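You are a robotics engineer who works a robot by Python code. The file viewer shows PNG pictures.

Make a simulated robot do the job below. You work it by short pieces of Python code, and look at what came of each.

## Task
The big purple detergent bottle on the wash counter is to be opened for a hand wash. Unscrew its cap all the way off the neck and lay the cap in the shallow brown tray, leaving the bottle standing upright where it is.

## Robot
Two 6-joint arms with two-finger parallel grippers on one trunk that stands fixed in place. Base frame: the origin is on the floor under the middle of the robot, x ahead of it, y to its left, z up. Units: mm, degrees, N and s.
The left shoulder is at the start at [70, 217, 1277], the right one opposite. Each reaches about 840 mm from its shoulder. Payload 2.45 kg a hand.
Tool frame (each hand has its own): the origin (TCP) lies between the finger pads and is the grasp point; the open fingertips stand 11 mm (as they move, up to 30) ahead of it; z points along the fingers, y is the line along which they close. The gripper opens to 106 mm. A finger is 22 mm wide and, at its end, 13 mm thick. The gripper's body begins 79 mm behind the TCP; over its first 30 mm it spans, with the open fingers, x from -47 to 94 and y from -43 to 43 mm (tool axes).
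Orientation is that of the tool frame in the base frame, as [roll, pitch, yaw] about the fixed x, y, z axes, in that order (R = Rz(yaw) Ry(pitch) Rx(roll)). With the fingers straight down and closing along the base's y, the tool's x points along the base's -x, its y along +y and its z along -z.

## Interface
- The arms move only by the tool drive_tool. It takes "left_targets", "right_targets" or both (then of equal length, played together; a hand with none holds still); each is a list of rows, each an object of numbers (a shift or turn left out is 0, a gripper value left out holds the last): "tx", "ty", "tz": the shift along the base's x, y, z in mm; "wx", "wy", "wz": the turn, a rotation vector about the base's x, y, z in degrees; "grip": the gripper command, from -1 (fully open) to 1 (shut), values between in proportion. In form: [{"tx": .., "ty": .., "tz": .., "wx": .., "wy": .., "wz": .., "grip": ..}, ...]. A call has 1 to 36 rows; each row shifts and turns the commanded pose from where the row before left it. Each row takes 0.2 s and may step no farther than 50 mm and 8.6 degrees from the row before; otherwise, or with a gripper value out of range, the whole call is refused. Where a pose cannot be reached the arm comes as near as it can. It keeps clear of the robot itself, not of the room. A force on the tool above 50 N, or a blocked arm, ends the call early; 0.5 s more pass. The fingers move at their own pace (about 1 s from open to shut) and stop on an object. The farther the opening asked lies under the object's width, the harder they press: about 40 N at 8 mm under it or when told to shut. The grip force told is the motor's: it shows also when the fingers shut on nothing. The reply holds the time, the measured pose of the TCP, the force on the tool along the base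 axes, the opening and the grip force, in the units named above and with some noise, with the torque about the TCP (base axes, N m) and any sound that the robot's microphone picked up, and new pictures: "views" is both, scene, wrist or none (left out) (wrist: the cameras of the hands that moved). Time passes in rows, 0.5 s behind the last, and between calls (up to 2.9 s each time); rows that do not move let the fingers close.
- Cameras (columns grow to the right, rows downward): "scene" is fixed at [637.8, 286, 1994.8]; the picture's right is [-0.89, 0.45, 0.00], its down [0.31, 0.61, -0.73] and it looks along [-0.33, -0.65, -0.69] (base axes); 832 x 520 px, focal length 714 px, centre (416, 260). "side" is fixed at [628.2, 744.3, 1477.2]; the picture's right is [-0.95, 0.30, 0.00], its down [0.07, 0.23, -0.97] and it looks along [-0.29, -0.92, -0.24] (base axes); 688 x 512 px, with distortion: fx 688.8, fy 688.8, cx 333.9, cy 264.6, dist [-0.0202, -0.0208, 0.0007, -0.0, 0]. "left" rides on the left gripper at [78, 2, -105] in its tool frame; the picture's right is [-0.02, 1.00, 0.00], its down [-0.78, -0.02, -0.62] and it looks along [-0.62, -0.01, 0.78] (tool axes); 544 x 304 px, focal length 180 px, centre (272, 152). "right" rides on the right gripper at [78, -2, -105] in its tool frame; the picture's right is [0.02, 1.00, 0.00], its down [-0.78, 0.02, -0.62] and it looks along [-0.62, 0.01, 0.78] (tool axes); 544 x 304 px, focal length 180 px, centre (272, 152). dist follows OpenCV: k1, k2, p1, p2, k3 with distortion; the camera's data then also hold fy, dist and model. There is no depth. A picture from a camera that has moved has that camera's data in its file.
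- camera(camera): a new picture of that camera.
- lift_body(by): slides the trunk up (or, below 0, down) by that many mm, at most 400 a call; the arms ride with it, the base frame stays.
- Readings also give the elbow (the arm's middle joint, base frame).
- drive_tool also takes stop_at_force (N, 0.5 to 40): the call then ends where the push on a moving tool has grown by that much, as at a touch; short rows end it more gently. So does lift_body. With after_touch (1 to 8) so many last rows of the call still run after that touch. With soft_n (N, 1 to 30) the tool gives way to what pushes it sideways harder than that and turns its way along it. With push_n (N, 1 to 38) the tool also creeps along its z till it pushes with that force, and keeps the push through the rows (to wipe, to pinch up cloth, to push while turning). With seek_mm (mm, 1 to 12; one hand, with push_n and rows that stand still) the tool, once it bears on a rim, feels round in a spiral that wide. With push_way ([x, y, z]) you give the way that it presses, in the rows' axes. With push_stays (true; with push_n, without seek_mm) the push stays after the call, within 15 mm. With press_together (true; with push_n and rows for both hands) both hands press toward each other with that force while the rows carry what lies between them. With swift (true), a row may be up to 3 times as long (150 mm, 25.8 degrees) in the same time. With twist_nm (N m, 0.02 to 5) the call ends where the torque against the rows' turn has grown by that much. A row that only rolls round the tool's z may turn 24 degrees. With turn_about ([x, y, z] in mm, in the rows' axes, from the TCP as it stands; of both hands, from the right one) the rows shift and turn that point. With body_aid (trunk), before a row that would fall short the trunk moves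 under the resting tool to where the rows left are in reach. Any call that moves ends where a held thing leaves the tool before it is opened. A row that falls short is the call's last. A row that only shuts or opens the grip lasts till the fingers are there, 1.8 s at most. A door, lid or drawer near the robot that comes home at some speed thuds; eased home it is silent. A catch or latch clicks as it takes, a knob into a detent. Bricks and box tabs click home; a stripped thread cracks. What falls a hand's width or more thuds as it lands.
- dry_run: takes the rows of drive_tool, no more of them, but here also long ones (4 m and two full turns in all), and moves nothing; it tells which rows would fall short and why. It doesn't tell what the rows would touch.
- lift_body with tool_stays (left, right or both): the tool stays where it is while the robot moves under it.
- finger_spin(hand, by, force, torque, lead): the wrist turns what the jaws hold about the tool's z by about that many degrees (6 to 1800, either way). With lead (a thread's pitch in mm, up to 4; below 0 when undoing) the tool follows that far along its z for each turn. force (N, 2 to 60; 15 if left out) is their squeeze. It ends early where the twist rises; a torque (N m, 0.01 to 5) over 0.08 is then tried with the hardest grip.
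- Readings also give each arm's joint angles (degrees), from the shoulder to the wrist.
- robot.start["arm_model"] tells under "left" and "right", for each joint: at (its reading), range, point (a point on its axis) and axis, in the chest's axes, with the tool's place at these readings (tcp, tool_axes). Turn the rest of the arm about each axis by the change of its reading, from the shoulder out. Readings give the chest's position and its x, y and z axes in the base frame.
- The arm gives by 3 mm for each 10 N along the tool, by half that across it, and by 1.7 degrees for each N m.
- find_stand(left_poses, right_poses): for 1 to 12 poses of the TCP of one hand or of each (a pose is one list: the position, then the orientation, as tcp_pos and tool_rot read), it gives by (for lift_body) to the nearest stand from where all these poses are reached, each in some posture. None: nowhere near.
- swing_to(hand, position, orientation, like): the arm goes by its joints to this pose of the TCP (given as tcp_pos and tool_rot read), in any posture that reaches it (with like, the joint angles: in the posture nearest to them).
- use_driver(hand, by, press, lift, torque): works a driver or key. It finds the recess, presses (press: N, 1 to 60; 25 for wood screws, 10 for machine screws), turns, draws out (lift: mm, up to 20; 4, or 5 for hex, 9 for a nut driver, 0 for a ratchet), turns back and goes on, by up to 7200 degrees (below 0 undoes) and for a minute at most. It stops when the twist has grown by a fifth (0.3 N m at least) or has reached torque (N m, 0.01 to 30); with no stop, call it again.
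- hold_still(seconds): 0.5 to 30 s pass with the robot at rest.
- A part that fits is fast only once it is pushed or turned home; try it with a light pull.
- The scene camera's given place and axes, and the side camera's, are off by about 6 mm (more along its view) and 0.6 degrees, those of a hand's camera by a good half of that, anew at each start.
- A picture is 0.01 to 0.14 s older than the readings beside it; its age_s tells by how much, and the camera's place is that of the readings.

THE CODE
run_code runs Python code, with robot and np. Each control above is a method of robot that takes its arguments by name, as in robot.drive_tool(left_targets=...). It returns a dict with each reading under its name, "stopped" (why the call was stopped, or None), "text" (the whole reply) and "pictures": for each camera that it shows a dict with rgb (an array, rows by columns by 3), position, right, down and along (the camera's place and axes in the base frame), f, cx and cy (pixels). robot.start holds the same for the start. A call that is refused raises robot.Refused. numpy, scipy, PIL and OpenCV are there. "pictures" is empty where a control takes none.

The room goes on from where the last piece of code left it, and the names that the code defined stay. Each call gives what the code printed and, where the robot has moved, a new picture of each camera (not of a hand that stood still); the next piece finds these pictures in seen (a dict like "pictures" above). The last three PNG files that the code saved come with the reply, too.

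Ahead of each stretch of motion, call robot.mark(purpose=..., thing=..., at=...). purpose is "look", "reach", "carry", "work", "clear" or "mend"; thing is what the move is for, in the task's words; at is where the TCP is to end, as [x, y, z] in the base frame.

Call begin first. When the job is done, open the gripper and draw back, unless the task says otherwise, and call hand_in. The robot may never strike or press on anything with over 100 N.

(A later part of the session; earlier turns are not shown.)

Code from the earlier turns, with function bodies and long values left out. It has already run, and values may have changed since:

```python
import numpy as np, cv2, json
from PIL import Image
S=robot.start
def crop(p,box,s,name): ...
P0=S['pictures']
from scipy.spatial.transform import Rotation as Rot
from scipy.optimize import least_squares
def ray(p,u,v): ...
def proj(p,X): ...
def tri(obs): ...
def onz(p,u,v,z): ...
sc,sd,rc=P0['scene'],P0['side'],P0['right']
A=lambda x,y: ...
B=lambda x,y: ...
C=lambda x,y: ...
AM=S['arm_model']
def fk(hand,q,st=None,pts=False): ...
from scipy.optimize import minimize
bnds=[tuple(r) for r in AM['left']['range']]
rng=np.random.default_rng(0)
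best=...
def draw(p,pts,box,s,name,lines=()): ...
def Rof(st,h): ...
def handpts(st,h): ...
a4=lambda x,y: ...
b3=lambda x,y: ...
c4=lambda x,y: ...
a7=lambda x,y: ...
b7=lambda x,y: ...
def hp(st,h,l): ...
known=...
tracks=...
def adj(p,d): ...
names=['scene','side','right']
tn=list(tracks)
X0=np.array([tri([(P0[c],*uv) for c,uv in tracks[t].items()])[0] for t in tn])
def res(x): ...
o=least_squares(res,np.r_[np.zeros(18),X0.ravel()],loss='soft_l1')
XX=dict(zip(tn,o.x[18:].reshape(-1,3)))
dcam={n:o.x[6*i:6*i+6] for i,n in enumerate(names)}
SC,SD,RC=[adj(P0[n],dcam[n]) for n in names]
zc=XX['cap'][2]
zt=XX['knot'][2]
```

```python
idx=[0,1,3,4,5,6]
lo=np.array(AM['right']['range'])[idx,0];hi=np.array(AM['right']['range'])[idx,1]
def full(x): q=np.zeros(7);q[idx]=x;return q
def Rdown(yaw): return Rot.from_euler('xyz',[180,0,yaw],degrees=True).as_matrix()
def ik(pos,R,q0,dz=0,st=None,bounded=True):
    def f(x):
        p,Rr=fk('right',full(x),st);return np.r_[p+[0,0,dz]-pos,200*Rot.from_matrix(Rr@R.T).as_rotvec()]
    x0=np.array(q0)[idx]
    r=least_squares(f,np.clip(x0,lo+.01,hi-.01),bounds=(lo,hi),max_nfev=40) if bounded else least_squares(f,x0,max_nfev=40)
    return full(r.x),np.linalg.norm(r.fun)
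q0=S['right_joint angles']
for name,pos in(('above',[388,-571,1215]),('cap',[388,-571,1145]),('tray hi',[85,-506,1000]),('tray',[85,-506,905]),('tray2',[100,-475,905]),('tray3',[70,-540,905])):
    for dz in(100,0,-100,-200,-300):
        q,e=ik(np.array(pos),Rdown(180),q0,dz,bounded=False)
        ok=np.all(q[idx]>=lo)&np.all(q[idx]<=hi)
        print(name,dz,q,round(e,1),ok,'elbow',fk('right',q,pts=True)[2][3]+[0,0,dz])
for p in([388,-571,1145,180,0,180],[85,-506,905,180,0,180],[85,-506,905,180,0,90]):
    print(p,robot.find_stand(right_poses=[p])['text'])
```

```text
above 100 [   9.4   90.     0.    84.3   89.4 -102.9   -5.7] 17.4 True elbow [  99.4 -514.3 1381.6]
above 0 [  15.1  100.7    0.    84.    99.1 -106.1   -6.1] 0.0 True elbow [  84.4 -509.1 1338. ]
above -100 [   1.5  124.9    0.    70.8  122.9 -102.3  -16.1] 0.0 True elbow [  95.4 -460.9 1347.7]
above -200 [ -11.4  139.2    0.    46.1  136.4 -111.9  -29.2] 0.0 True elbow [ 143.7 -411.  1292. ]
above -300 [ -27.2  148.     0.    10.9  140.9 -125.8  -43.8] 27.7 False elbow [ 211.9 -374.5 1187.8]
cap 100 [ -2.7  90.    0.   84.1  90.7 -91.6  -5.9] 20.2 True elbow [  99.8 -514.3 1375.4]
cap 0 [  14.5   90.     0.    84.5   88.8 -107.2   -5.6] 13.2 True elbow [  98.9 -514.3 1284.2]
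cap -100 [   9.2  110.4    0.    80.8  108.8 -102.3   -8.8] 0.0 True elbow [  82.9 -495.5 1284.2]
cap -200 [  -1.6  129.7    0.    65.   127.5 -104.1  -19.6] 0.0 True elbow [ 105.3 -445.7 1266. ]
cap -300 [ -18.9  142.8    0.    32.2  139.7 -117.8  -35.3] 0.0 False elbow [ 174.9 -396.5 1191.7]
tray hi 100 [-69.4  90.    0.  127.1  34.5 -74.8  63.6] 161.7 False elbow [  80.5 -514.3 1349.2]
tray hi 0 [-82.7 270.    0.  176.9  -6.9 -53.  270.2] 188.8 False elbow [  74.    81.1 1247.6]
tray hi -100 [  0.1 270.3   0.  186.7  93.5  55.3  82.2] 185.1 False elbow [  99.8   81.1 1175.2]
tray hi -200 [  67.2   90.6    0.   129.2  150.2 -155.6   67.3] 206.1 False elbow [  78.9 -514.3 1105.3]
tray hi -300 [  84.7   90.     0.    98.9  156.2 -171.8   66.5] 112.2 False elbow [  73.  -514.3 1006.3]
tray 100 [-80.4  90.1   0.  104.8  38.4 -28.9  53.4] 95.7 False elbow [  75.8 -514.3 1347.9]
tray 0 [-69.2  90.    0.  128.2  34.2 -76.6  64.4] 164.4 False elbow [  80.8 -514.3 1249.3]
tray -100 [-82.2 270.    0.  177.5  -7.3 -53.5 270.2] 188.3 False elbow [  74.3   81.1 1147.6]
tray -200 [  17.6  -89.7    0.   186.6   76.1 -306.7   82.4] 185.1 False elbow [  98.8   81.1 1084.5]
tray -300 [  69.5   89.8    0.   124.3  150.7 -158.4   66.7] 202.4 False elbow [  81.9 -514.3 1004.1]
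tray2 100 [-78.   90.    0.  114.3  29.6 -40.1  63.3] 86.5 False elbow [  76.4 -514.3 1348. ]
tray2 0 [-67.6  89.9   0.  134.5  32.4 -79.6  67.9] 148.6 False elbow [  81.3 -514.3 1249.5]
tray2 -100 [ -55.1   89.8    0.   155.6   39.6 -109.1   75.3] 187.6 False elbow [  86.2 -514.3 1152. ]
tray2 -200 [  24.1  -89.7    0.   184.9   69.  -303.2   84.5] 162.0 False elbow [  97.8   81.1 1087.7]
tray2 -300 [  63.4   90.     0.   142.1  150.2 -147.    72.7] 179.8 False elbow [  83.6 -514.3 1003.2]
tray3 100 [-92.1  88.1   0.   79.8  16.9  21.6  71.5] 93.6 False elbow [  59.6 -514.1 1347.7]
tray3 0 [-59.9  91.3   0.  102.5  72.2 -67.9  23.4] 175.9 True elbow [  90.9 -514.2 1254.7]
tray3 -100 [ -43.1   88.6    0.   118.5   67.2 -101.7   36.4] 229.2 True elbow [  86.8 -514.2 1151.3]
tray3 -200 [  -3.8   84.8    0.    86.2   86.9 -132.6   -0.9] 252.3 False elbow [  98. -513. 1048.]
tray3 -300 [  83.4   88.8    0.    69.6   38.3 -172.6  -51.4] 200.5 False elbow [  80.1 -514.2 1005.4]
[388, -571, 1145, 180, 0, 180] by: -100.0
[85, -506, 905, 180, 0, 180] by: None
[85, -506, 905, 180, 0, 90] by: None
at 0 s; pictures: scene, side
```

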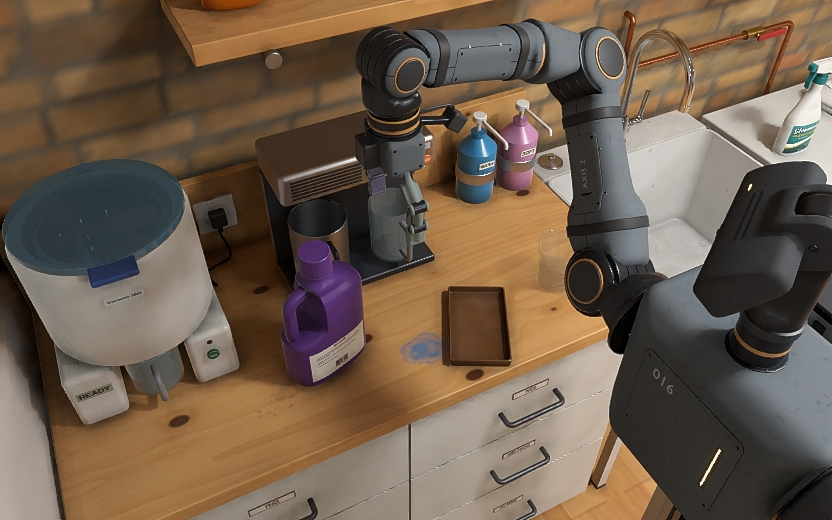

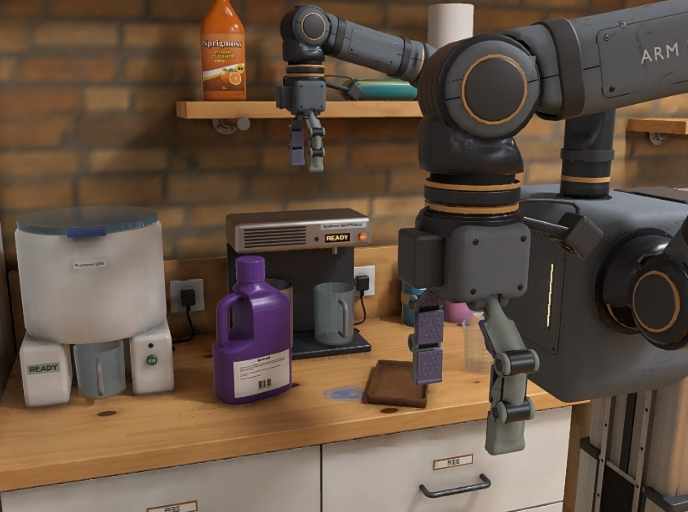

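```python
def ik_tilt(pos,dz,x0,margin=2):
    def f(x):
        p,Rr=fk('right',full(np.r_[x,0]));return np.r_[(p+[0,0,dz]-pos)*5,60*(Rr[:,2]-[0,0,-1])]
    r=least_squares(f,x0,bounds=(lo[:5]+margin,hi[:5]-margin),max_nfev=60)
    q=full(np.r_[r.x,0]);p,Rr,pp=fk('right',q,pts=True)
    return q,np.linalg.norm(p+[0,0,dz]-pos),np.degrees(np.arccos(-Rr[2,2])),Rr[:,2],pp[3]+[0,0,dz]
for pos in([85,-506,905],[105,-467,905],[115,-470,905],[95,-486,905],[105,-467,950]):
    for dz in(188,150):
        for x0 in([-55,60,100,60,-40],[-60,110,110,60,-40]):
            q,e,t,z,el=ik_tilt(np.array(pos),dz,x0)
            print(pos,dz,q,round(e,1),'tilt',round(t,1),np.round(z,2).tolist(),el)
```

```text
[85, -506, 905] 188 [-64.   74.3   0.   94.2  71.1 -45.    0. ] 0.3 tilt 17.8 [-0.31, 0.01, -0.95] [  10.7 -503.1 1402.9]
[85, -506, 905] 188 [-64.   74.3   0.   94.2  71.1 -45.    0. ] 0.3 tilt 17.8 [-0.31, 0.01, -0.95] [  10.7 -503.1 1402.9]
[85, -506, 905] 150 [-64.   82.2   0.   99.   71.6 -57.8   0. ] 0.4 tilt 29.5 [-0.49, -0.07, -0.87] [  46.7 -511.5 1382.5]
[85, -506, 905] 150 [-64.   82.2   0.   99.   71.5 -57.8   0. ] 0.4 tilt 29.5 [-0.49, -0.07, -0.87] [  46.7 -511.5 1382.5]
[105, -467, 905] 188 [-64.   71.5   0.  103.9  52.4 -46.1   0. ] 0.2 tilt 13.2 [-0.22, -0.07, -0.97] [  -1.7 -498.9 1396.9]
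[105, -467, 905] 188 [-64.   71.5   0.  103.9  52.4 -46.1   0. ] 0.2 tilt 13.2 [-0.22, -0.07, -0.97] [  -1.7 -498.9 1396.9]
[105, -467, 905] 150 [-64.   78.8   0.  110.9  50.4 -60.3   0. ] 0.3 tilt 24.4 [-0.36, -0.2, -0.91] [  31.2 -508.6 1375. ]
[105, -467, 905] 150 [-64.   78.8   0.  110.9  50.4 -60.3   0. ] 0.3 tilt 24.4 [-0.36, -0.2, -0.91] [  31.2 -508.6 1375. ]
[115, -470, 905] 188 [-64.   72.8   0.  103.2  54.1 -43.7   0. ] 0.2 tilt 11.5 [-0.19, -0.05, -0.98] [   4.3 -501.  1399.8]
[115, -470, 905] 188 [-64.   72.8   0.  103.2  54.1 -43.7   0. ] 0.2 tilt 11.5 [-0.19, -0.05, -0.98] [   4.3 -501.  1399.8]
[115, -470, 905] 150 [-64.   80.9   0.  110.   52.7 -57.9   0. ] 0.3 tilt 23.2 [-0.35, -0.19, -0.92] [  41.  -510.5 1379.7]
[115, -470, 905] 150 [-64.   80.9   0.  110.   52.7 -57.9   0. ] 0.3 tilt 23.2 [-0.35, -0.19, -0.92] [  41.  -510.5 1379.7]
[95, -486, 905] 188 [-64.   73.    0.   99.9  59.7 -46.    0. ] 0.3 tilt 15.8 [-0.27, -0.05, -0.96] [   5.  -501.2 1400.1]
[95, -486, 905] 188 [-64.   73.    0.   99.9  59.7 -46.    0. ] 0.3 tilt 15.8 [-0.27, -0.05, -0.96] [   4.9 -501.2 1400.1]
[95, -486, 905] 150 [-64.   80.2   0.  106.5  57.3 -59.9   0. ] 0.4 tilt 27.3 [-0.42, -0.18, -0.89] [  37.8 -509.9 1378.2]
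[95, -486, 905] 150 [-64.   80.2   0.  106.5  57.3 -59.9   0. ] 0.4 tilt 27.3 [-0.42, -0.18, -0.89] [  37.8 -509.9 1378.2]
[105, -467, 950] 188 [-64.   79.8   0.  112.2  49.8 -62.7   0. ] 0.3 tilt 26.3 [-0.38, -0.23, -0.9] [  35.9 -509.6 1415.2]
[105, -467, 950] 188 [-64.   79.8   0.  112.2  49.8 -62.7   0. ] 0.3 tilt 26.3 [-0.38, -0.23, -0.9] [  35.9 -509.6 1415.2]
[105, -467, 950] 150 [-64.   84.    0.  119.2  45.9 -75.5   0. ] 0.4 tilt 35.3 [-0.43, -0.39, -0.82] [  55.2 -512.6 1386.7]
[105, -467, 950] 150 [-64.   84.    0.  119.2  45.9 -75.5   0. ] 0.4 tilt 35.3 [-0.43, -0.39, -0.82] [  55.2 -512.6 1386.7]
at 0 s; pictures: none, as the robot has not moved
```

```python
def prof(n,ramp=3):
    w=np.minimum(1,np.minimum(np.arange(1,n+1),np.arange(n,0,-1))/ramp);return w/w.sum()
def mkrow(d,w,grip=None):
    r=dict(tx=float(d[0]),ty=float(d[1]),tz=float(d[2]),wx=float(w[0]),wy=float(w[1]),wz=float(w[2]))
    if grip is not None:r['grip']=float(grip)
    return r
def line(st,pos,R,n,ramp=3):
    d=np.array(pos)-st['right_tcp_pos'];w=Rot.from_matrix(R@Rof(st,'right').T).as_rotvec(degrees=True)
    return [mkrow(d*k,w*k) for k in prof(n,ramp)]
def show(r):
    print('t',r['clock'],'stopped',r['stopped'])
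    for k in r:
        if k.startswith('right_') or k.startswith('trunk'):print(' ',k,r[k])
    print({k:r[k] for k in r if not k.startswith(('right_','left_','trunk','chest')) and k not in('text','pictures','clock','stopped')})
rows=line(S,[388,-571.5,1335],Rdown(15),22)
print(max(abs(r['wz']) for r in rows))
print(robot.dry_run(right_targets=rows)['text'])
for z,dz in((1335,0),(1160,-110),(1215,-110)):
    print(ik(np.array([388,-571.5,z]),Rdown(15),[0,125,0,70,120,-102,150],dz))
```

```text
8.244997094544287
every row is in reach
(array([  -0.7,  128.1,    0. ,   66.9,  126.1, -103.4,  146.5]), np.float64(3.297183594461857e-12))
(array([   6. ,  116.3,    0. ,   77.5,  114.6, -101.4,  153.6]), np.float64(3.594887746057444e-13))
(array([   0.4,  126.5,    0. ,   68.8,  124.5, -102.8,  147.7]), np.float64(1.192528845144264e-13))
at 0 s; pictures: scene, side
```

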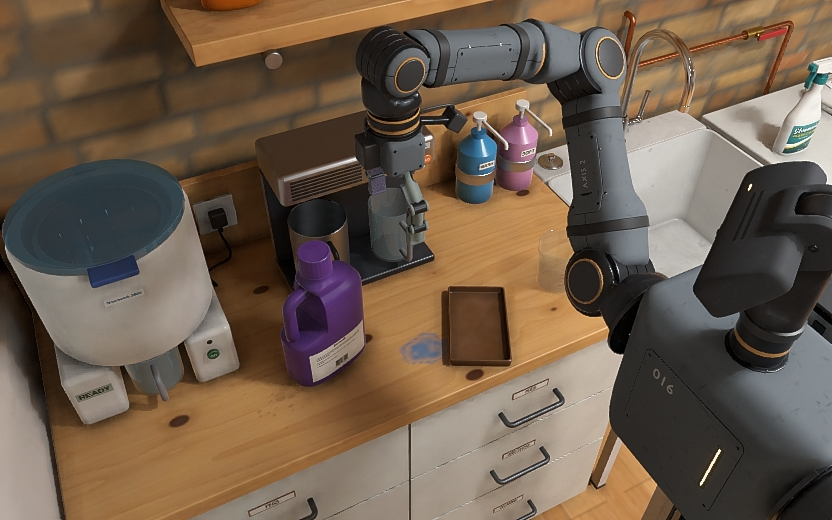

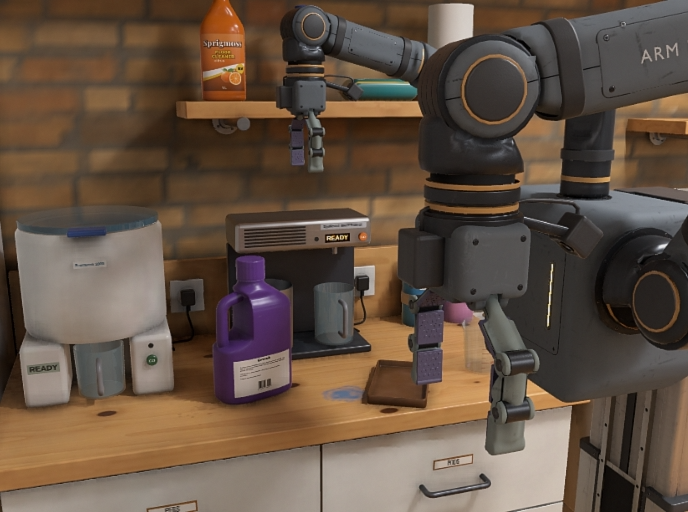

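```python
robot.mark(purpose="reach",thing="cap of the purple detergent bottle",at=[388,-571.5,1160])
rows[4]['grip']=-0.55
r1=robot.drive_tool(right_targets=rows,views='wrist');show(r1)
H1=r1['pictures']['right']
if r1['stopped'] is None:
    r2=robot.lift_body(by=-110);show(r2)
crop(H1,(0,0,544,304),3,'a.png')
```

```text
t 5.6 stopped None
  right_tcp_pos [385.7, -572.4, 1336.1]
  right_tool_rot [-180.0, 0.1, 15.4]
  right_contact_force [-0.2, 0.6, 0.3]
  right_ft_torque [0.0, 0.02, 0.01]
  right_gripper_width 82.1
  right_finger_force 0.1
  right_joint angles [0.8, 127.7, 0.0, 67.8, 125.3, -104.1, 146.5]
  right_elbow [97.6, -451.8, 1459.5]
  trunk travel left (down, up) [-749.0, 191.0]
{"right joints allow a turn about the tool's z of": [20.0, -310.0]}
t 7.6 stopped None
  right_tcp_pos [384.1, -572.4, 1226.3]
  right_tool_rot [-180.0, 0.1, 15.4]
  right_contact_force [0.4, 0.3, -1.3]
  right_ft_torque [0.04, 0.02, 0.0]
  right_gripper_width 82.1
  right_finger_force 0.1
  right_joint angles [1.0, 127.6, 0.0, 67.8, 125.2, -104.3, 146.5]
  right_elbow [94.5, -453.3, 1347.6]
  trunk travel left (down, up) [-639.0, 301.0]
{}
at 8 s; pictures: scene, right, left, side, a.png
```

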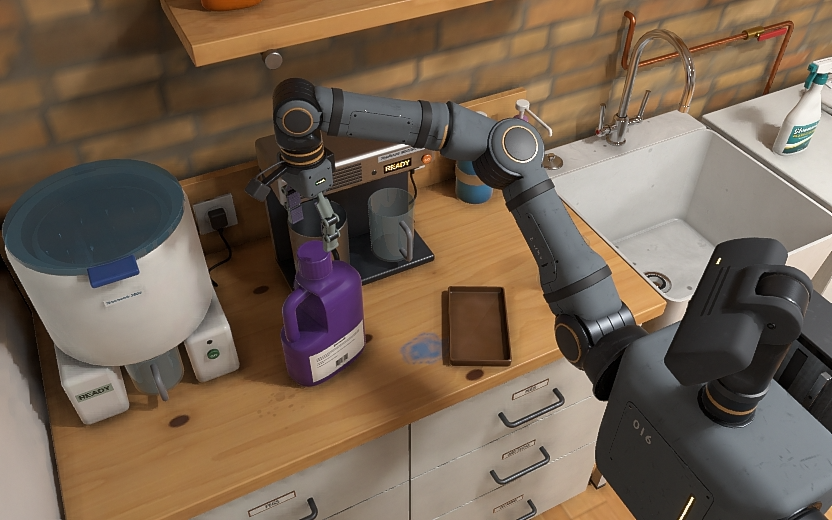

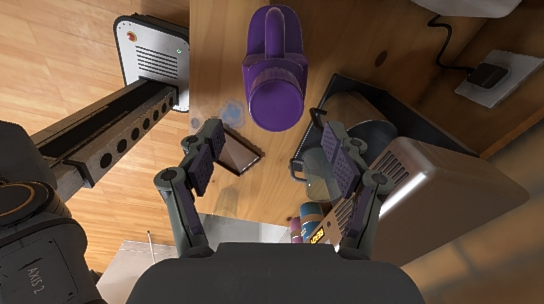

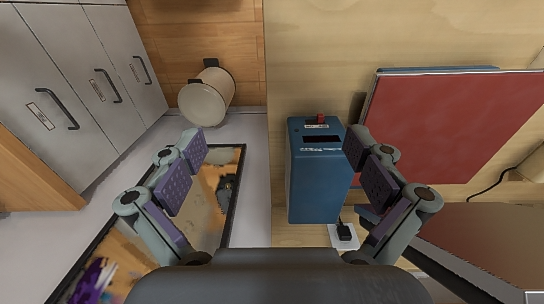

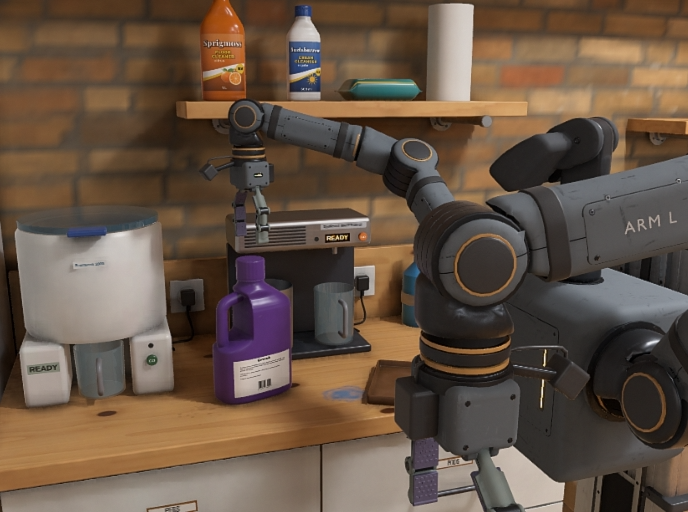

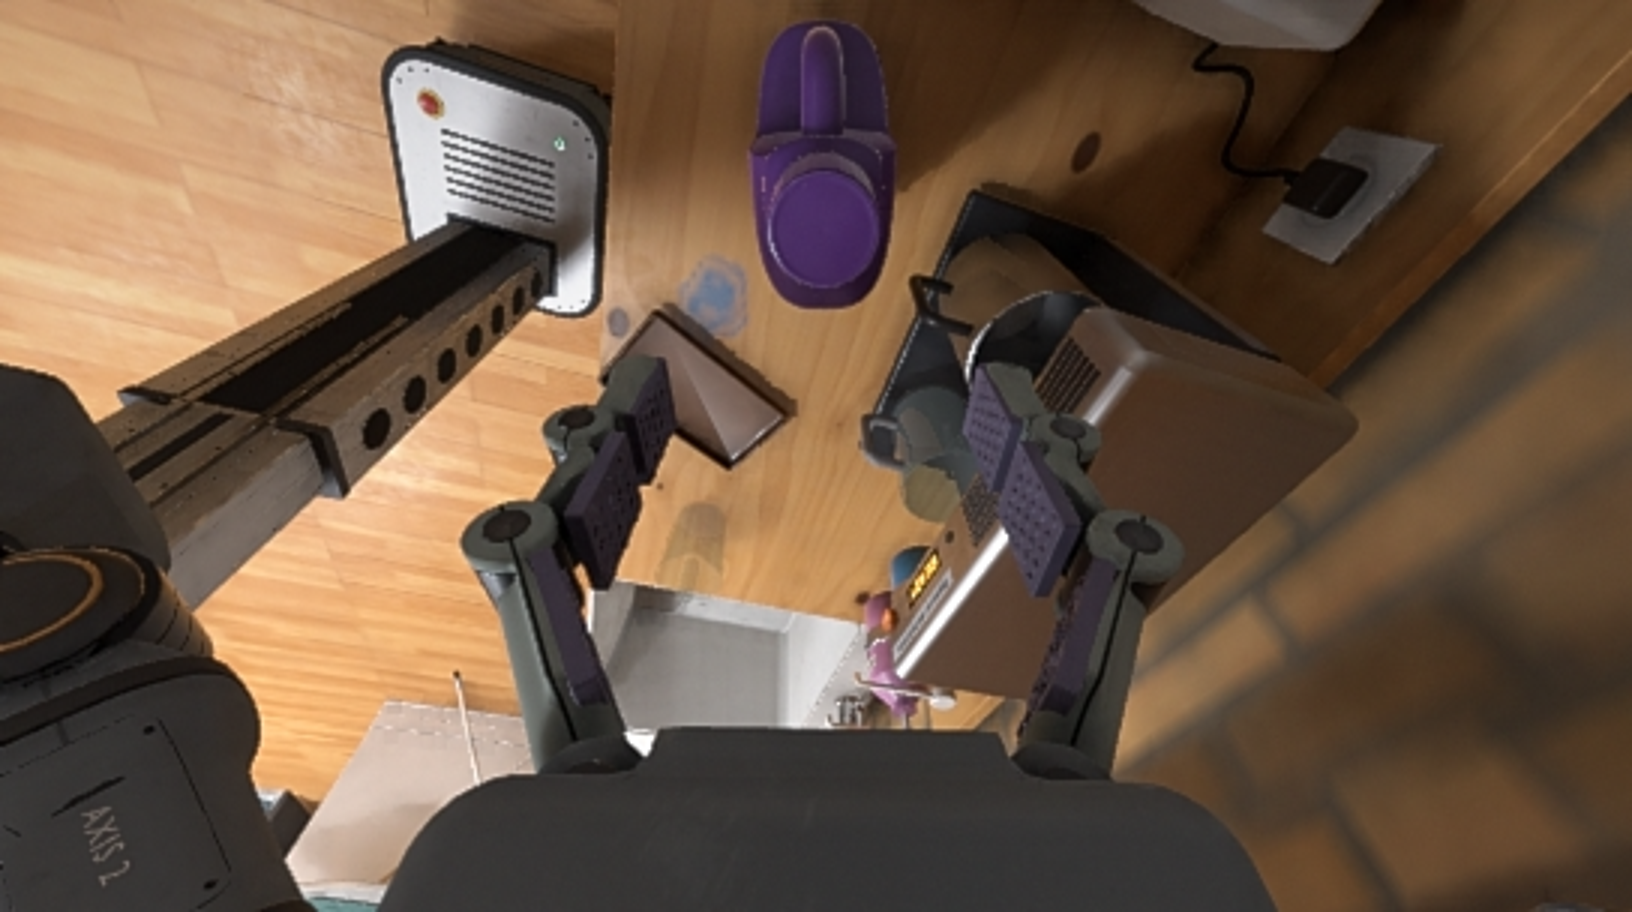

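```python
H2=seen['right'];P2=dict(seen)
Rs=Rof(S,'right');dtool=np.r_[Rs.T@dcam['right'][:3],Rs.T@dcam['right'][3:]]
def hadj(p,st,d=None):
    d=dtool if d is None else d
    R=Rof(st,'right');return adj(p,np.r_[R@d[:3],R@d[3:]])
def circ(c,r,n=60):
    t=np.linspace(0,2*np.pi,n);return np.array(c)+np.c_[r*np.cos(t),r*np.sin(t),0*t]
cap=XX['cap']
print(H1['position'],H2['position'])
draw(hadj(H1,r1),[cap],(240,35,310,110),12,'a.png',[circ(cap,28),circ(cap-[0,0,38],28)])
draw(hadj(H2,r2),[cap],(235,55,320,140),11,'b.png',[circ(cap,28),circ(cap-[0,0,38],28)])
draw(adj(P2['side'],dcam['side']),handpts(r2,'right'),(195,150,305,300),7,'c.png',[circ(cap,28),circ(cap-[0,0,38],28)])
```

```text
[ 459.9 -549.7 1440.4] [ 460.2 -549.1 1331.2]
at 8 s; pictures: a.png, b.png, c.png
```

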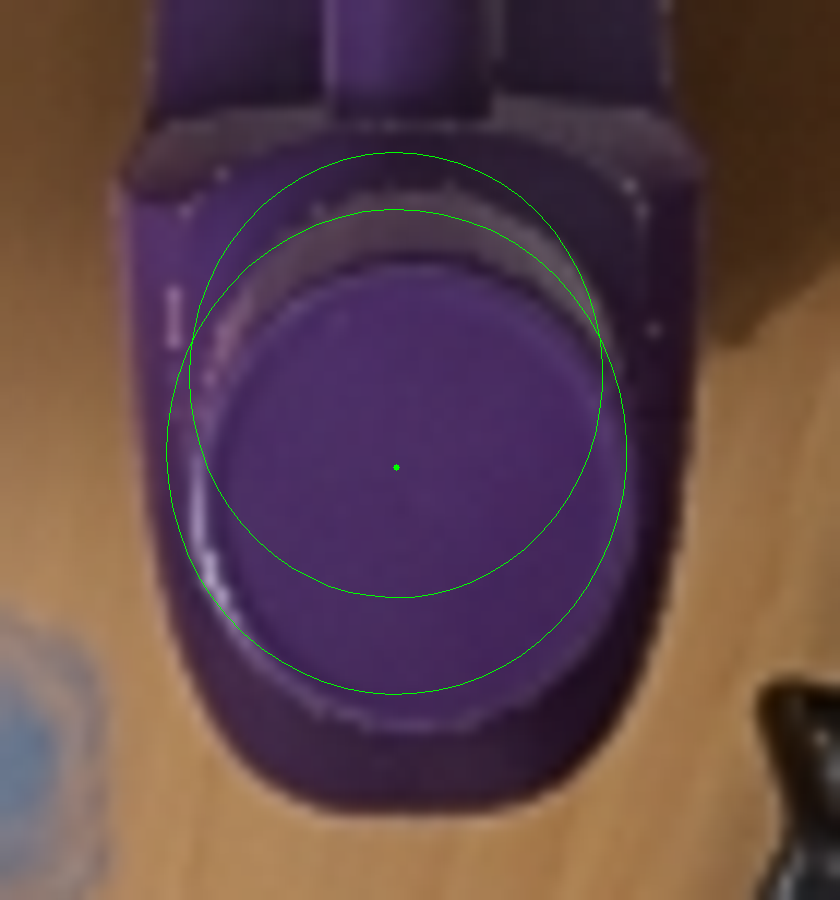

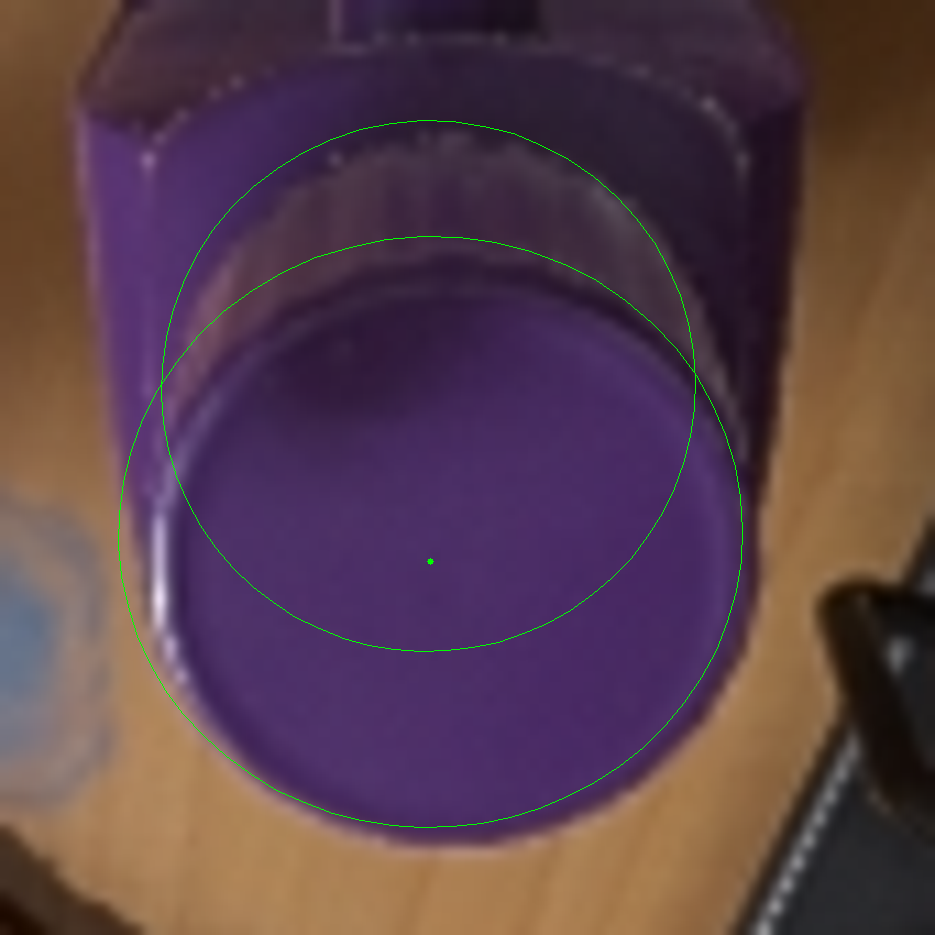

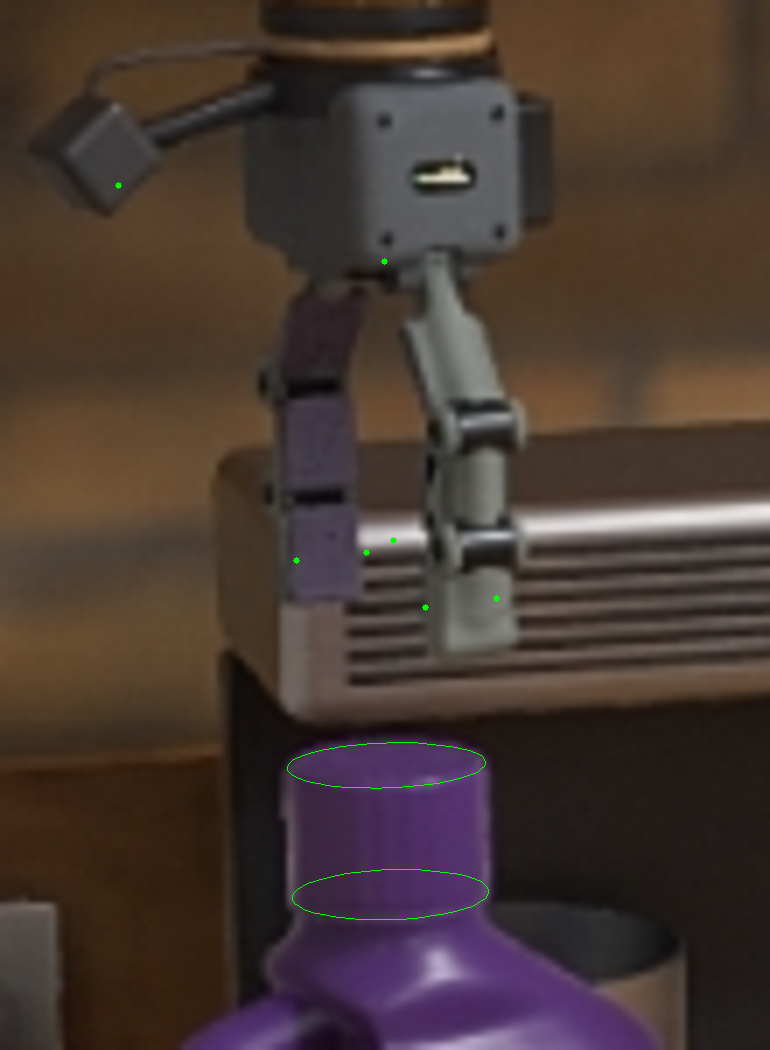

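```python
cs=[robot.camera(camera='right') for i in range(6)]
print(cs[0].keys())
for c in cs:print(c['pictures']['right']['position'],np.round(c['pictures']['right']['along'],4).tolist(),c.get('right_tcp_pos'),c.get('clock'))
e1=np.array([(412,258),(415,735),(190,495),(637,500)])/12+[240,35]
e2=np.array([(450,266),(455,848),(150,565),(758,565),(240,770),(670,768)])/11+[235,55]
e0=np.array([(156,612),(225,556),(343,655),(280,722),(300,582),(190,688)])/6+[130,0]
for d in(dtool,np.zeros(6)):
  for use0 in(0,1):
    V=[(hadj(H1,r1,d),e1),(hadj(H2,r2,d),e2)]+([(hadj(rc,S,d),e0)] if use0 else [])
    def f(x):
        return [np.linalg.norm(onz(p,u,v,x[2])[:2]-x[:2])-x[3] for p,E in V for u,v in E]+[(x[2]-1162)/3]
    o=least_squares(f,[388,-571,1162,28]);print(o.x,o.fun)
h1=hadj(H1,r1)
for n,uv in dict(FL=(657,311),BL=(791,416),BR=(730,468)).items():print(n,onz(h1,uv[0]/3,uv[1]/3,893.4))
print('knot',onz(h1,619/3,322/3,877),XX['knot'],onz(h1,1086/3,152/3,877),XX['knot4'])
draw(hadj(H2,r2),np.array([hp(r2,'right',[x,y,23.6]) for x in(-10,10) for y in(-41,0,41)]),(150,60,400,220),6,'a.png')
```

```text
dict_keys(['stopped', 'text', 'taken', 'pictures'])
[ 460.2 -549.1 1331.2] [-0.5966, -0.1762, -0.783] None None
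[ 460.2 -549.1 1331.2] [-0.5966, -0.1762, -0.783] None None
[ 460.2 -549.1 1331.2] [-0.5966, -0.1762, -0.783] None None
[ 460.2 -549.1 1331.2] [-0.5966, -0.1762, -0.783] None None
[ 460.2 -549.1 1331.2] [-0.5966, -0.1762, -0.783] None None
[ 460.2 -549.1 1331.2] [-0.5966, -0.1762, -0.783] None None
[ 384.  -575.1 1158.4   28.3] [-0.9  1.5 -0.3 -0.5  1.4 -0.7 -0.1 -0.1 -0.4  0.  -1.2]
[ 387.  -573.  1163.5   27.7] [-2.8  3.6 -1.4  0.8  0.   0.2 -1.5  0.6 -0.7  1.3 -4.  -2.5  2.8  1.8  1.7  0.1  0.5]
[ 384.2 -576.  1158.9   28.4] [-0.8  1.3 -0.4 -0.5  1.4 -0.6  0.  -0.2 -0.3  0.  -1. ]
[ 386.9 -573.6 1162.8   28. ] [-2.9  3.5 -1.8  1.1 -0.3  0.6 -1.7  0.9 -0.5  1.8 -4.9 -2.9  3.4  2.1  1.8 -0.3  0.3]
FL [ 182.9 -453.9  893.4]
BL [  93.6 -625.8  893.4]
BR [  -9.5 -570.3  893.4]
knot [ 149.4 -411.9  877. ] [ 152.  -405.6  876.9] [ 443.8 -811.4  877. ] [ 448.6 -805.5  876.9]
at 8 s; pictures: a.png
```

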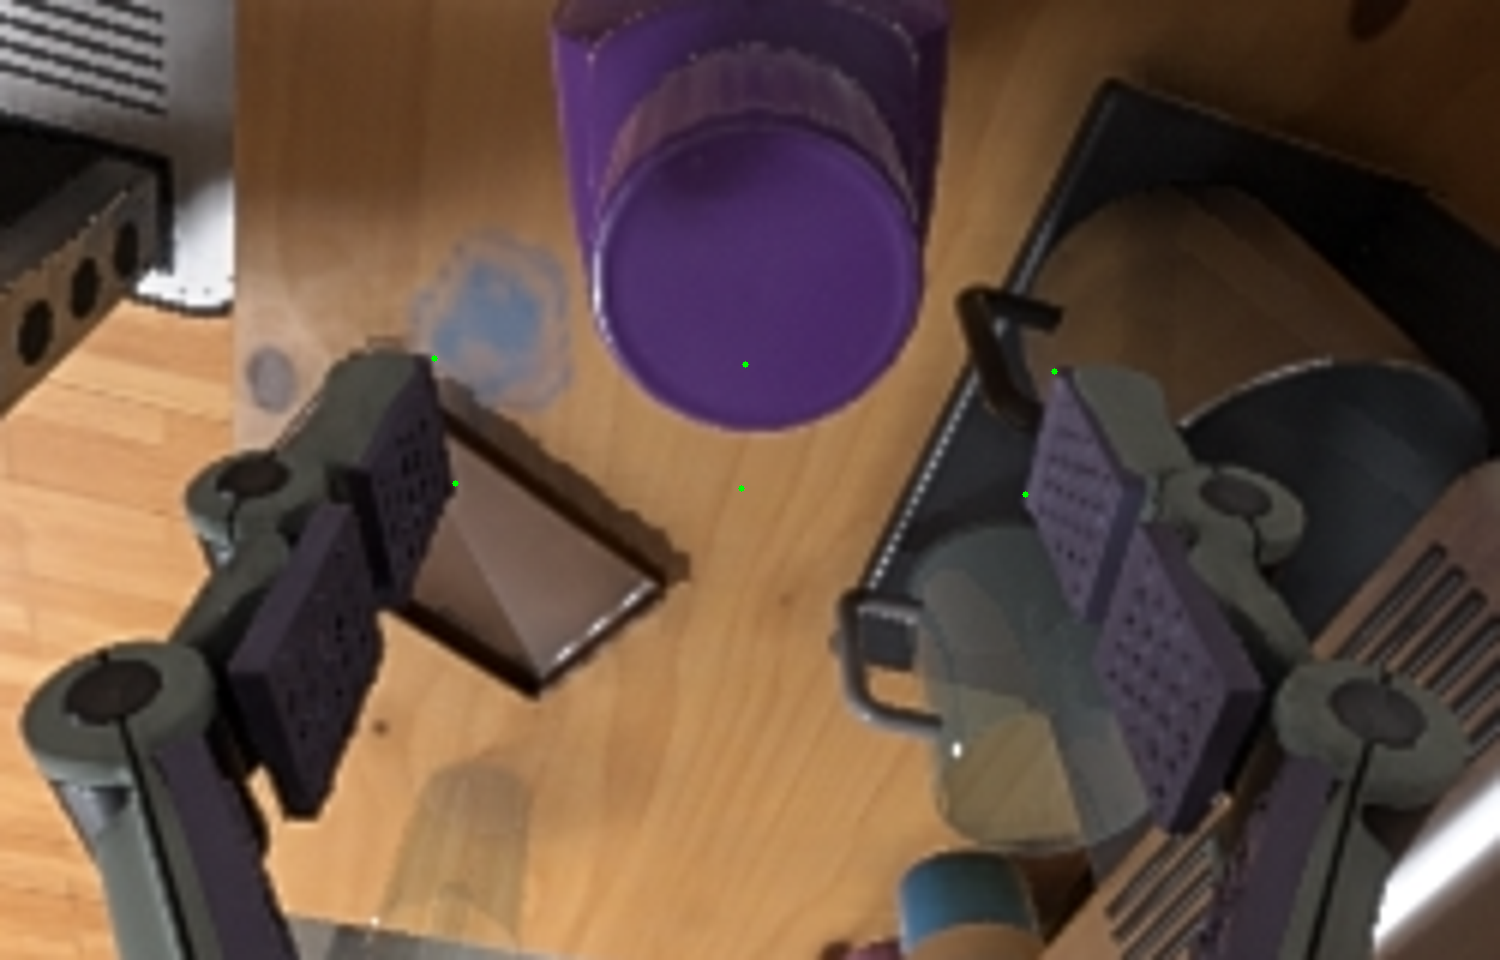

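```python
tr={k:dict(v) for k,v in tracks.items()}
del tr['cap']['right']
t3=lambda x,y:(x/3,y/3); t6=lambda x,y:(150+x/6,60+y/6)
tr['knot'].update(h1=t3(619,322),h2=t6(271,379))
tr['knot4'].update(h1=t3(1086,152),h2=(381,58.5))
tr['tFL'].update(h1=t3(657,311))
tr['tBL'].update(h1=t3(791,416),h2=t6(667,586))
tr['tBR']=dict(scene=A(976,309)[1:],h1=t3(730,468),h2=t6(537,698))
tr['knot5']=dict(scene=(1107/2,618/2),side=b3(651,1146),h1=t3(660,486),h2=t6(379,727))
tr['button'].update(h1=t3(886,618))
kn=known+[('h2',hp(r2,'right',[10,-41,23.6]),t6(432,360)),('h2',hp(r2,'right',[10,41,23.6]),t6(1060,372)),('h2',hp(r2,'right',[-10,-41,23.6]),t6(454,480)),('h2',hp(r2,'right',[-10,41,23.6]),t6(1029,492)),
 ('side',hp(r2,'right',[0,41,23.6]),(195+325/7,150+600/7))]
tn=list(tr)
def cams_of(x):
    d=x[12:18]
    c={'scene':adj(sc,x[:6]),'side':adj(sd,x[6:12]),'right':hadj(rc,S,d),'h1':hadj(H1,r1,d),'h2':hadj(H2,r2,d)}
    for i,n in enumerate(('right','h1','h2')):c[n]=adj(c[n],x[18+6*i:24+6*i])
    return c
x0=np.r_[dcam['scene'],dcam['side'],dtool,np.zeros(18),28]
c0=cams_of(x0)
X0=np.array([tri([(c0[c],*uv) for c,uv in tr[t].items()])[0] for t in tn])
def res2(x):
    cams=cams_of(x);X=dict(zip(tn,x[37:].reshape(-1,3)));r=[]
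    for i,k in enumerate((1,1,.55)):r+=list(x[6*i:6*i+3]/(5*k))+list(x[6*i+3:6*i+6]/(.5*k))
    for i in(3,4,5):r+=list(x[6*i:6*i+3]/.6)+list(x[6*i+3:6*i+6]/.08)
    for c,Xk,uv in kn:r+=list((proj(cams[c],Xk)[0]-uv)/1.2)
    for t in tn:
        for c,uv in tr[t].items():r+=list((proj(cams[c],X[t])[0]-uv)/.5)
    for c,E,s in(('right',e0,1.2),('h1',e1,.9),('h2',e2,.6)):
        r+=[(np.linalg.norm(onz(cams[c],u,v,X['cap'][2]-1)[:2]-X['cap'][:2])-x[36])/s for u,v in E]
    r+=[X['knot'][2]-X[k][2] for k in('knot3','knot4','knot5')]+[X['tFL'][2]-X[k][2] for k in('tFR','tBL','tBR')]+[X['lTL'][2]-X['lTR'][2],X['lBL'][2]-X['lBR'][2]]
    return np.array(r)
o=least_squares(res2,np.r_[x0,X0.ravel()],loss='soft_l1')
print(np.round(o.x[:36].reshape(6,6),2).tolist(),o.x[36],np.sqrt(np.mean(o.fun**2)))
XX=dict(zip(tn,o.x[37:].reshape(-1,3)))
for t in tn:print(t,XX[t])
dcam['scene'],dcam['side'],dtool=o.x[:6],o.x[6:12],o.x[12:18]
SC,SD=adj(sc,dcam['scene']),adj(sd,dcam['side'])
print(H2['position']-Rof(r2,'right')@[78,-2,-105])
```

```text
[[-3.75, -3.3, -7.81, 0.49, -0.1, -0.27], [0.22, 5.62, -0.23, -0.35, -0.09, 0.12], [0.89, -0.22, 0.47, 0.27, 0.02, 0.14], [0.17, 0.08, -0.07, -0.01, 0.0, -0.03], [0.96, 0.19, 0.1, 0.05, -0.02, -0.01], [-0.41, -0.04, -0.05, -0.04, 0.02, 0.03]] 28.025712605653936 0.6056217662575749
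cap [ 386.7 -573.7 1162.9]
knot [ 151.4 -407.4  876. ]
knot3 [ 682.4 -561.2  876. ]
knot4 [ 445.8 -809.2  875.9]
lTL [ 436.7 -518.5  970.3]
lTR [ 315.2 -555.9  970.5]
lBL [ 437.4 -518.1  893.9]
lBR [ 316.3 -555.8  893.6]
tFL [ 182.  -448.4  891.5]
tFR [  77.5 -394.9  892. ]
tBL [  91.7 -621.2  892. ]
notch [ 395.  -523.5 1010. ]
shelf [ 477.  -771.4 1431.2]
button [  95.2 -719.2 1162.1]
go [ 588.2 -617.5  954.6]
tBR [ -13.2 -567.   891.4]
knot5 [ -81.9 -478.7  875.9]
[ 385.4 -571.8 1226.3]
at 8 s; pictures: none, as the robot has not moved
```

```python
robot.mark(purpose="reach",thing="cap of the purple detergent bottle",at=[386.3,-573.8,1162])
d=np.array([1.0,-1.7,-64.3])
rows=[mkrow(d*k,[0,0,0]) for k in prof(5,2)]
r3=robot.drive_tool(right_targets=rows,views='wrist');show(r3)
H3=r3['pictures']['right'];cap=np.array([386.3,-573.8,1162])
print(H3['position']-Rof(r3,'right')@[78,-2,-105])
draw(hadj(H3,r3),np.array([hp(r3,'right',[x,y,23.6]) for x in(-10,10) for y in(-41,41)]+[cap]),(190,70,360,200),8,'a.png',[circ(cap,28),circ(cap-[0,0,38],28)])
```

```text
t 8.9 stopped None
  right_tcp_pos [387.1, -573.0, 1161.5]
  right_tool_rot [-180.0, 0.0, 15.3]
  right_contact_force [-0.1, -0.5, -0.1]
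  right_ft_torque [0.02, 0.01, -0.01]
  right_gripper_width 82.1
  right_finger_force 0.0
  right_joint angles [7.2, 116.0, 0.0, 77.6, 114.1, -102.4, 153.2]
  right_elbow [82.4, -485.3, 1302.0]
  trunk travel left (down, up) [-639.0, 301.0]
{"right joints allow a turn about the tool's z of": [10.0, -320.0]}
[ 386.1 -572.6 1162.3]
at 9 s; pictures: scene, right, side, a.png
```

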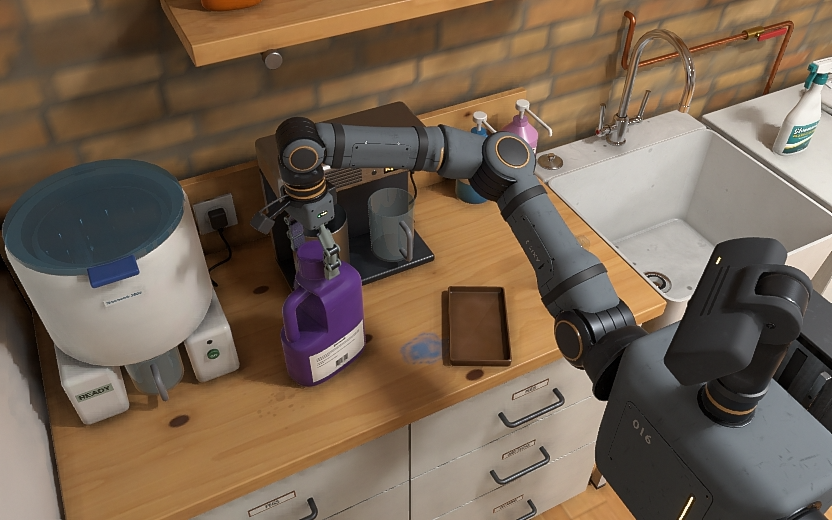

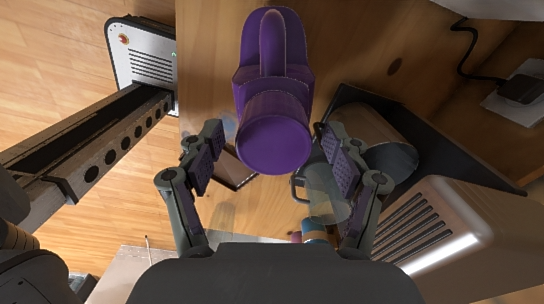

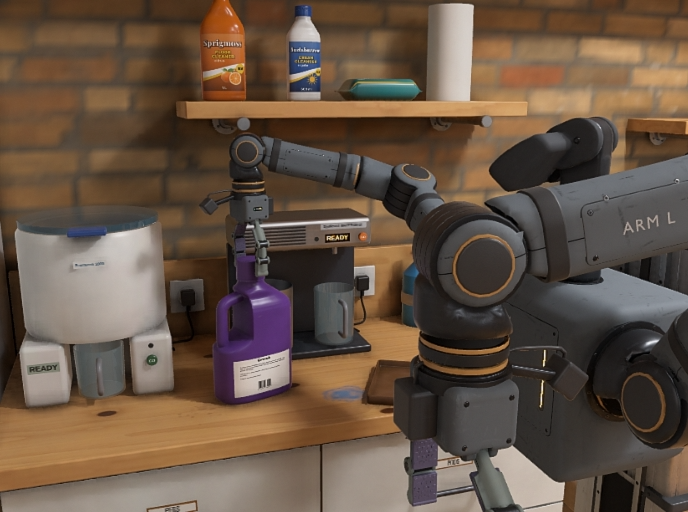

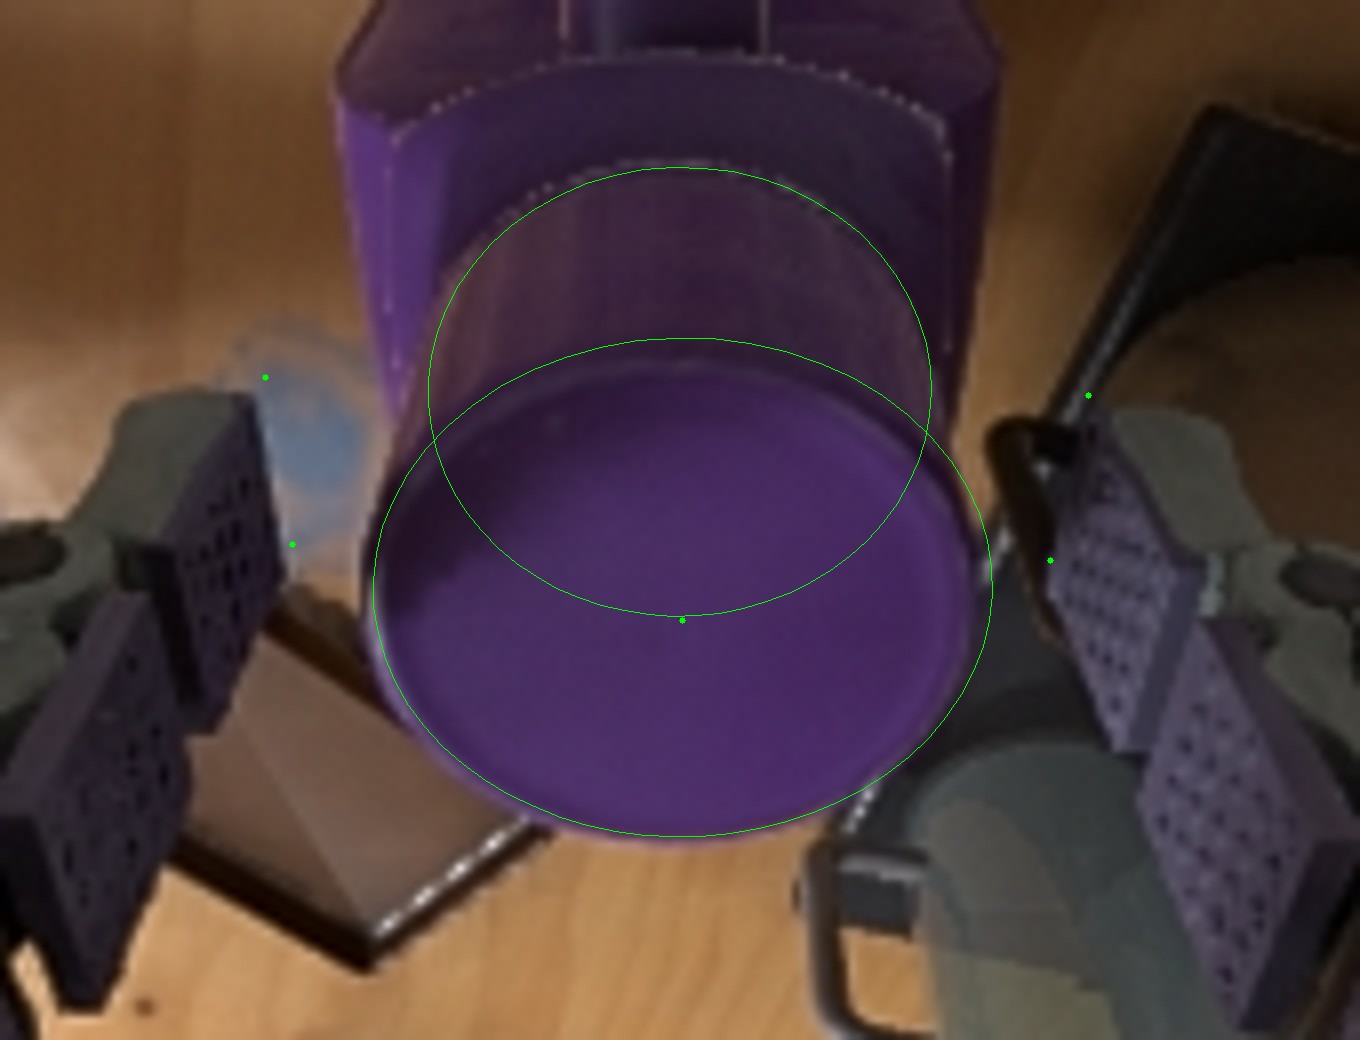

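```python
robot.mark(purpose="work",thing="cap of the purple detergent bottle",at=[386.3,-573,1162])
r4=robot.drive_tool(right_targets=[{'grip':1}],views='both');show(r4)
P4=r4['pictures']
if r4['stopped'] is None and 48<r4['right_gripper_width']<60:
    r5=robot.drive_tool(right_targets=[{'tz':0}]*3+[{'wz':3},{'wz':5},{'wz':5},{'wz':5}],push_n=25,push_stays=True,views='both');show(r5)
    print(r5['text'])
    P5=r5['pictures']
    def pair(ps,box,s,name):
        ims=[Image.fromarray(p['rgb']).crop(box).resize((int((box[2]-box[0])*s),int((box[3]-box[1])*s)),Image.BICUBIC) for p in ps]
        Image.fromarray(np.hstack([np.array(i) for i in ims])).save(name)
    pair([sd,P4['side'],P5['side']] if 'side' in P5 else [sd,robot.camera(camera='side')['pictures']['side']],(200,215,310,415),4.5,'a.png')
    pair([sc,P4['scene'],P5['scene']],(270,215,380,395),4.5,'b.png')
```

```text
t 10.2 stopped None
  right_tcp_pos [386.2, -573.5, 1162.7]
  right_tool_rot [-179.9, -0.1, 15.1]
  right_contact_force [0.2, -1.0, 1.3]
  right_mean force [0.36, -0.63, 0.72]
  right_ft_torque [-0.06, -0.02, 0.04]
  right_gripper_width 57.2
  right_finger_force 38.4
  right_joint angles [7.6, 115.7, 0.0, 77.9, 113.7, -102.5, 153.9]
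  right_elbow [81.8, -487.5, 1295.9]
  trunk travel left (down, up) [-639.0, 301.0]
{"right joints allow a turn about the tool's z of": [10.0, -320.0]}
t 12.3 stopped None
  right_tcp_pos [382.4, -571.0, 1162.4]
  right_tool_rot [179.4, -0.1, 31.7]
  right_contact_force [-1.5, -1.7, 24.0]
  right_still pressing with 25
  right_ft_torque [-0.01, -0.08, -0.56]
  right_gripper_width 56.7
  right_finger_force 38.2
  right_joint angles [8.4, 114.7, 0.0, 78.6, 112.5, -102.5, 137.6]
  right_elbow [81.4, -487.2, 1295.4]
  trunk travel left (down, up) [-639.0, 301.0]
{"right joints allow a turn about the tool's z of": [30.0, -300.0]}
clock: 12.3
left_tcp_pos: [401.2, 339.7, 1155.3]
left_tool_rot: [-179.9, 0.0, -180.0]
left_contact_force: [0.3, 0.8, -0.1]
left_ft_torque: [-0.01, 0.04, 0.0]
left_gripper_width: 105.8
left_finger_force: 0.0
left_joint angles: [3.8, 146.7, 0.0, 109.1, 145.9, -77.9, 10.6]
left_elbow: [83.6, 379.4, 1414.4]
right_tcp_pos: [382.4, -571.0, 1162.4]
right_tool_rot: [179.4, -0.1, 31.7]
right_contact_force: [-1.5, -1.7, 24.0]
right_still pressing with: 25
right_ft_torque: [-0.01, -0.08, -0.56]
right_gripper_width: 56.7
right_finger_force: 38.2
right_joint angles: [8.4, 114.7, 0.0, 78.6, 112.5, -102.5, 137.6]
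right_elbow: [81.4, -487.2, 1295.4]
right joints allow a turn about the tool's z of: [30.0, -300.0]
trunk travel left (down, up): [-639.0, 301.0]
chest position: [-1.0, 2.4, 1167.5]
chest axes: [[1.0, -0.0002, 0.0004], [0.0002, 1.0, -0.0021], [-0.0004, 0.0021, 1.0]]
at 12 s; pictures: scene, right, left, side, a.png, b.png
```

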